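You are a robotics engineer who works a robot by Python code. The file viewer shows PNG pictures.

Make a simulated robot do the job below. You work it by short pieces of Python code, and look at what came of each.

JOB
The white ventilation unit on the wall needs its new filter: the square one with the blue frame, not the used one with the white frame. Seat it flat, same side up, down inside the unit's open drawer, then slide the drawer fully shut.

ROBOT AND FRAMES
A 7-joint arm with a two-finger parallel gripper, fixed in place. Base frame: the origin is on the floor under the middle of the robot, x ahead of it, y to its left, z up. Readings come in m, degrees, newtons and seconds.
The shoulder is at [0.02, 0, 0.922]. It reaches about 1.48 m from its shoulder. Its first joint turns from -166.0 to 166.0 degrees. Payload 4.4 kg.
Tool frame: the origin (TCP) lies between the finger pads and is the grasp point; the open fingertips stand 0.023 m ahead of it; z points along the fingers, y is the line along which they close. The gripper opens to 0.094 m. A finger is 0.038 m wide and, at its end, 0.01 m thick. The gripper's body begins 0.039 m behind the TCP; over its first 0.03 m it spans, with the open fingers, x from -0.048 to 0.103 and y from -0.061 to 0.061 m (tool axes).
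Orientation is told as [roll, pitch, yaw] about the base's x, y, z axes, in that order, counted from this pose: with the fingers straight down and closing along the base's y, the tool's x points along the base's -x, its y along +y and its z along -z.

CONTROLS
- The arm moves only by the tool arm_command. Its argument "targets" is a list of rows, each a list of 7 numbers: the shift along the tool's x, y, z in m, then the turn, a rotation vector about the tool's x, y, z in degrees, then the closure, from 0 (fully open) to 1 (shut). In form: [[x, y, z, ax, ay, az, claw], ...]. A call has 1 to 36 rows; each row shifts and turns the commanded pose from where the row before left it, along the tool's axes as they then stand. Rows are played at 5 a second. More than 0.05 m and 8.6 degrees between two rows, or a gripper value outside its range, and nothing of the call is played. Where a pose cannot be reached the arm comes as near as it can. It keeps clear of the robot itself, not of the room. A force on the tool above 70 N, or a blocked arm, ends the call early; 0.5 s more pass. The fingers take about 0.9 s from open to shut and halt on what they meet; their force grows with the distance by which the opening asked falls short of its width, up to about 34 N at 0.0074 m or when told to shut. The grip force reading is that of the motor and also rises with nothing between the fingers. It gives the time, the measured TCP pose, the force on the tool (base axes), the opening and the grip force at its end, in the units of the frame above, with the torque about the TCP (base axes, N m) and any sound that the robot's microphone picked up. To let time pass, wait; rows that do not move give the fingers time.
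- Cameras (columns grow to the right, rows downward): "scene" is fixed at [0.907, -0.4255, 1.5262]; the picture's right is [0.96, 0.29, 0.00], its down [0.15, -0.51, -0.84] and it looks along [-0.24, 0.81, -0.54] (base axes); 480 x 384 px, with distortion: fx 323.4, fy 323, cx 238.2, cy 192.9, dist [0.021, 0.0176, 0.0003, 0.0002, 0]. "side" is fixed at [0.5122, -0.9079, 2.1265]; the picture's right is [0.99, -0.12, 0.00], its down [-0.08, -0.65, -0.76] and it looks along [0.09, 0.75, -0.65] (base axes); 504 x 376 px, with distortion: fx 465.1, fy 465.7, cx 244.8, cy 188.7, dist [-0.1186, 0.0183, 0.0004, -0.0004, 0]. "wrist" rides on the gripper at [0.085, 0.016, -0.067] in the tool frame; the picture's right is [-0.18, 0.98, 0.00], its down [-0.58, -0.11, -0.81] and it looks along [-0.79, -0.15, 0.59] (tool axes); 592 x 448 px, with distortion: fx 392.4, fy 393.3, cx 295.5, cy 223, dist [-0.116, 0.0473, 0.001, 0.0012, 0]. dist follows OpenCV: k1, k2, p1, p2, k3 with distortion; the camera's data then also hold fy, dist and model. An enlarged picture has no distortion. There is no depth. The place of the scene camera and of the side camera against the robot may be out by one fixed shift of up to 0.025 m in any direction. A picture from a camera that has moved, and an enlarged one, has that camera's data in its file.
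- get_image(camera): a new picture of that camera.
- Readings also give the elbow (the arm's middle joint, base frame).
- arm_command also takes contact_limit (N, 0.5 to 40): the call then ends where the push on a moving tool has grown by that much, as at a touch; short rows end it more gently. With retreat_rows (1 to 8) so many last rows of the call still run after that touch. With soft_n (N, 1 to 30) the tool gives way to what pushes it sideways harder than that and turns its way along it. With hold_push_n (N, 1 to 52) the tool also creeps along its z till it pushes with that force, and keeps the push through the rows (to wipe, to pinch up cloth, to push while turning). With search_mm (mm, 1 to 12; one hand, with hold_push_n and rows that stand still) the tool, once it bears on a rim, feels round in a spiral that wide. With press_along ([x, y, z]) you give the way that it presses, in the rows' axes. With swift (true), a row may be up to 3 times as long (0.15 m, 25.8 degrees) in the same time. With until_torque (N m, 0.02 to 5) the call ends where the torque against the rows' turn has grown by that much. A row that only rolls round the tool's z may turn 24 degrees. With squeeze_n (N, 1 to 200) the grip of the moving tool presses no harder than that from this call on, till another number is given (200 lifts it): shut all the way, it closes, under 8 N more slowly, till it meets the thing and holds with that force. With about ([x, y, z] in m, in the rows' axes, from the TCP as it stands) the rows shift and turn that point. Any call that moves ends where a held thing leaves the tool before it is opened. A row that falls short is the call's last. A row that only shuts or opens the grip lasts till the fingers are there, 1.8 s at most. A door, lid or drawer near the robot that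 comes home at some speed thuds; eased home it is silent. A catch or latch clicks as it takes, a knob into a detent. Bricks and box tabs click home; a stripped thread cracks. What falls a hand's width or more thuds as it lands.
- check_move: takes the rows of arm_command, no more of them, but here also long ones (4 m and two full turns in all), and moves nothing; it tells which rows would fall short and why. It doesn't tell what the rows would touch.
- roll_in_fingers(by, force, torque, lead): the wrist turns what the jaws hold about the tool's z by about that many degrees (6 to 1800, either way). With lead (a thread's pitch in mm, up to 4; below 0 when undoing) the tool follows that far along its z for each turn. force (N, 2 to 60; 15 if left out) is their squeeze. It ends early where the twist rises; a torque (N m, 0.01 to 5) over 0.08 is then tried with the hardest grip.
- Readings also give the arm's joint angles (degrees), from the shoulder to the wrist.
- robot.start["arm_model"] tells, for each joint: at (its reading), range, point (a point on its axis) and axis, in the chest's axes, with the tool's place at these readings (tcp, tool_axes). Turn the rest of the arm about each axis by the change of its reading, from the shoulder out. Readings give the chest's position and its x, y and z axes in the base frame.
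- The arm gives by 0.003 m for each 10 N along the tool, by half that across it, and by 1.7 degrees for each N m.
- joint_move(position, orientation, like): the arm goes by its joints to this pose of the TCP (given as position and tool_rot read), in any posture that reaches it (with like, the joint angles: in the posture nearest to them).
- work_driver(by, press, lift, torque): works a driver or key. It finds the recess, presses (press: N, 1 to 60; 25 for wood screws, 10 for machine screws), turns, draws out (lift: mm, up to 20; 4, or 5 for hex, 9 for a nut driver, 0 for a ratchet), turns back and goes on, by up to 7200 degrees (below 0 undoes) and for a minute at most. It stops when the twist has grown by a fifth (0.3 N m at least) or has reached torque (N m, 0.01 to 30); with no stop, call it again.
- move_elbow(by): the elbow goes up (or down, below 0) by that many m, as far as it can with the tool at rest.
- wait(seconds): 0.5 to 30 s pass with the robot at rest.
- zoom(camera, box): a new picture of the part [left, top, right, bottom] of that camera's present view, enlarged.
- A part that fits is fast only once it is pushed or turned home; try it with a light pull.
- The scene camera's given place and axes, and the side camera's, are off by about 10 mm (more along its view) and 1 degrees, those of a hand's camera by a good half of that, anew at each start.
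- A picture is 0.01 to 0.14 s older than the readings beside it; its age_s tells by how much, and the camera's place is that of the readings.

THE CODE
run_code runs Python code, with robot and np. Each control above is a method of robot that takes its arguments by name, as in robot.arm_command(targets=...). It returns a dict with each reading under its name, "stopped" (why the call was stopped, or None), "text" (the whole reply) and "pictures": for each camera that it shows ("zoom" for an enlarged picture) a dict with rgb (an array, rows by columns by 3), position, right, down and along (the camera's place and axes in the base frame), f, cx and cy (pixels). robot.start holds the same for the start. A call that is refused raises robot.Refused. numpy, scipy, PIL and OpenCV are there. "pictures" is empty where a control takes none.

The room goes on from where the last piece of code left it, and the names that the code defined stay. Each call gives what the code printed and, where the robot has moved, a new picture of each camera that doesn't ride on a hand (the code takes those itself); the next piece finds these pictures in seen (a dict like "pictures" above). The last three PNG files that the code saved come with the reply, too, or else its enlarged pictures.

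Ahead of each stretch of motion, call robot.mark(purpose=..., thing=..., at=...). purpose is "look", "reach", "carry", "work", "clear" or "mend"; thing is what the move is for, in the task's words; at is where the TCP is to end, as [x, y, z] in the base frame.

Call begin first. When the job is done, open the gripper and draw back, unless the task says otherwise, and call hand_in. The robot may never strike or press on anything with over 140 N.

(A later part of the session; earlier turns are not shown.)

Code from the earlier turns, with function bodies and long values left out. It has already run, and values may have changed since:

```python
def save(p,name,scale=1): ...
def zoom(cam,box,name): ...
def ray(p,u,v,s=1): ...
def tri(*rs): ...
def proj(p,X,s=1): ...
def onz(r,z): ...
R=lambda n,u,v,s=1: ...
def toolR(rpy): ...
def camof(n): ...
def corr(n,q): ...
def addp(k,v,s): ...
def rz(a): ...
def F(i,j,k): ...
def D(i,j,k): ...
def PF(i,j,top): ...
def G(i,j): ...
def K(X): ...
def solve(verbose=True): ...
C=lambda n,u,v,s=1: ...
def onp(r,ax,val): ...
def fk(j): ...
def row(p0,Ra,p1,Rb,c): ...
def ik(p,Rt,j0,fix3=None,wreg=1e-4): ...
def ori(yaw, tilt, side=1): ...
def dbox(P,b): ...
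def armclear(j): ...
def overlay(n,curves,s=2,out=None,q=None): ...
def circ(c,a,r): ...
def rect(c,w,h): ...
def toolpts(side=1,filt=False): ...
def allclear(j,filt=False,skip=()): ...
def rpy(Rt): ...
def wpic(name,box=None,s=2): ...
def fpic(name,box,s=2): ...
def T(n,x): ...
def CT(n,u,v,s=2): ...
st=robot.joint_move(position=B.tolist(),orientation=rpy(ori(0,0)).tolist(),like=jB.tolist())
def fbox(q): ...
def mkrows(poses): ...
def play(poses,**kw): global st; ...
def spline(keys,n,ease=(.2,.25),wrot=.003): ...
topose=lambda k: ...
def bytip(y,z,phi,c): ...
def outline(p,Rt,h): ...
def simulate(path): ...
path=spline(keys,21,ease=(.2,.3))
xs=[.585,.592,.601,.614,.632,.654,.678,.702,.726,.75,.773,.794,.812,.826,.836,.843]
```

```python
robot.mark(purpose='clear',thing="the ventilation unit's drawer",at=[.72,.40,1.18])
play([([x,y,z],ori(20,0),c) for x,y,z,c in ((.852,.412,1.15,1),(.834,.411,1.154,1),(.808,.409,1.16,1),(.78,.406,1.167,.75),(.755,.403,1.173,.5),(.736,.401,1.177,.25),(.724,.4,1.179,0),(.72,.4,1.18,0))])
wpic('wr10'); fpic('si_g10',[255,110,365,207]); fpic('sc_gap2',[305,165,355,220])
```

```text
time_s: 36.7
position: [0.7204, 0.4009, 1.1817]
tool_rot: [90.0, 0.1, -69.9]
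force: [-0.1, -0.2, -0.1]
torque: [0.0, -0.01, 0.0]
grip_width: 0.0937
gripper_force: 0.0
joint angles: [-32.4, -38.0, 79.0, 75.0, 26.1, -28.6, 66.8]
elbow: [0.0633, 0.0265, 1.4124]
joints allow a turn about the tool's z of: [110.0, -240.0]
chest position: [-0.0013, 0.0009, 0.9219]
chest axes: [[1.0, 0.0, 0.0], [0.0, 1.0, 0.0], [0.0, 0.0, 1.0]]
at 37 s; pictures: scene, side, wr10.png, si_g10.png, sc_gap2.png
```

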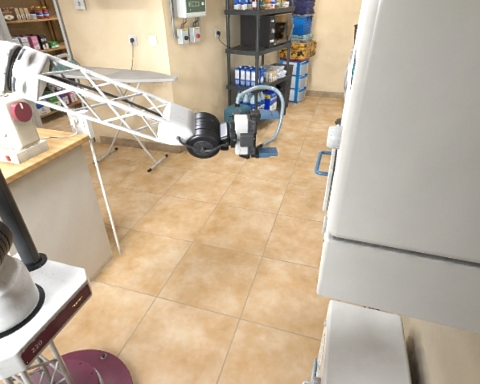

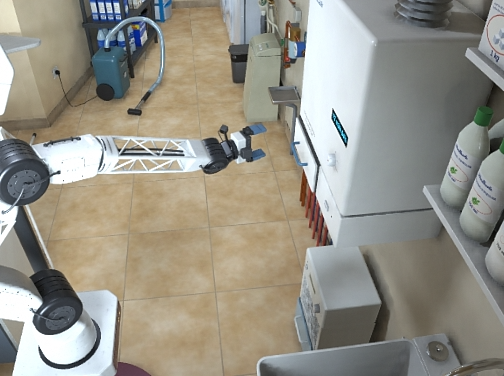

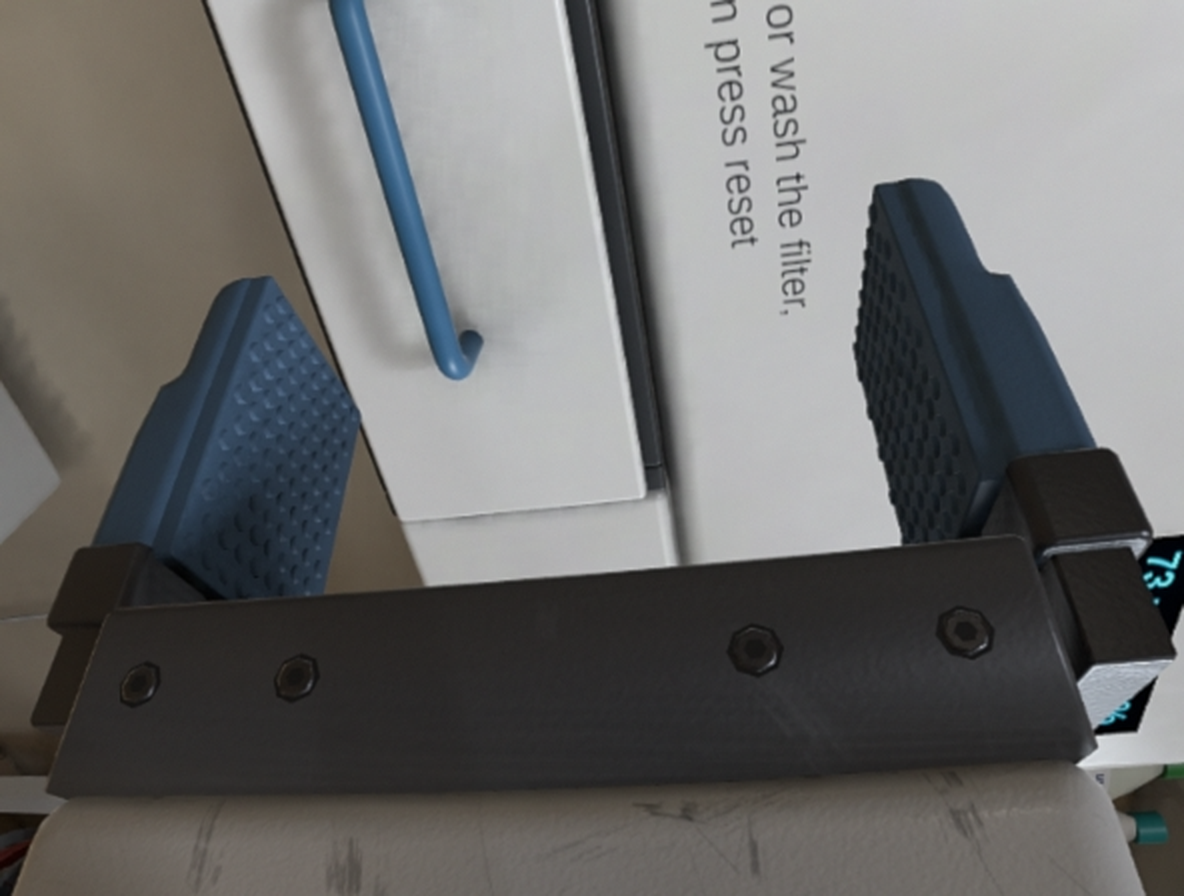

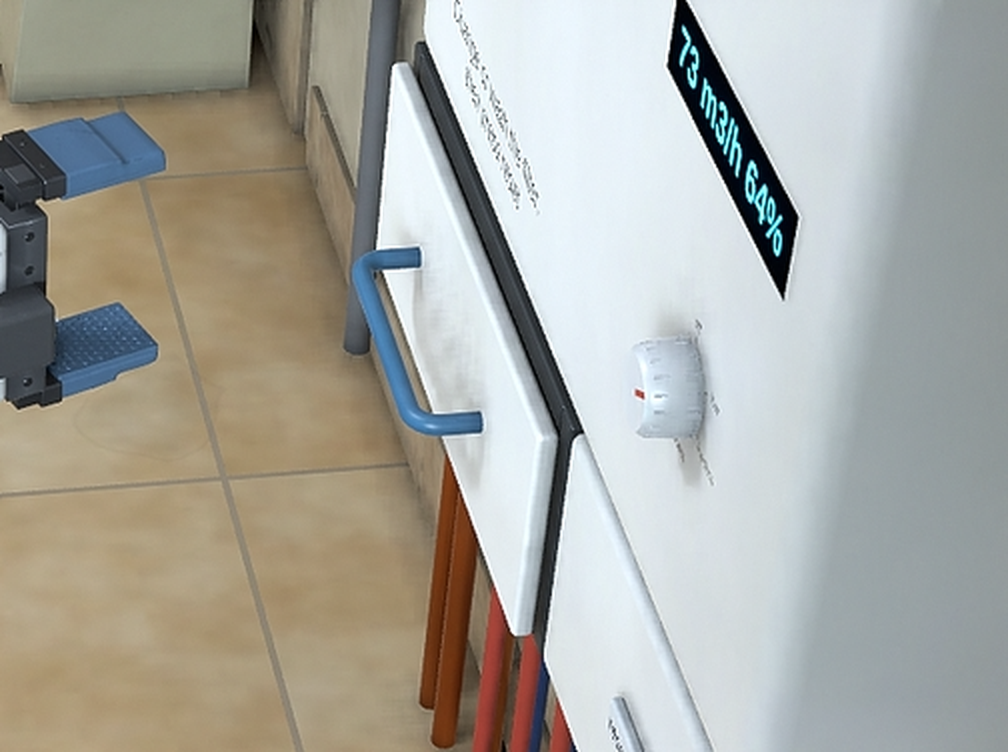

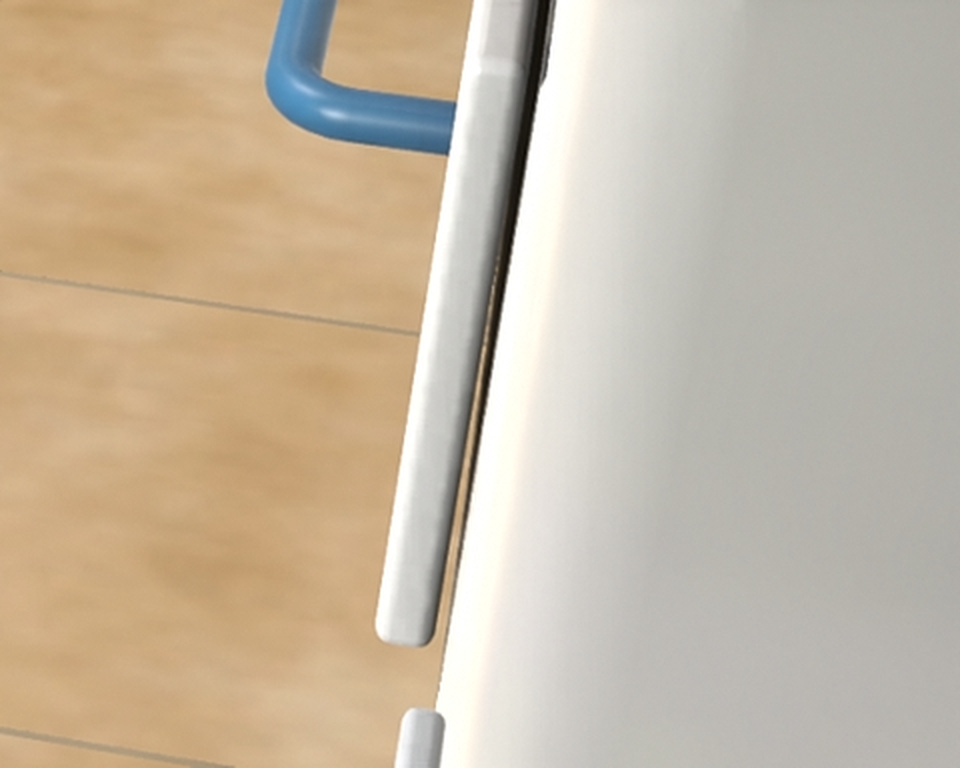

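Request:
hand_in()

```text
Handed in.
```

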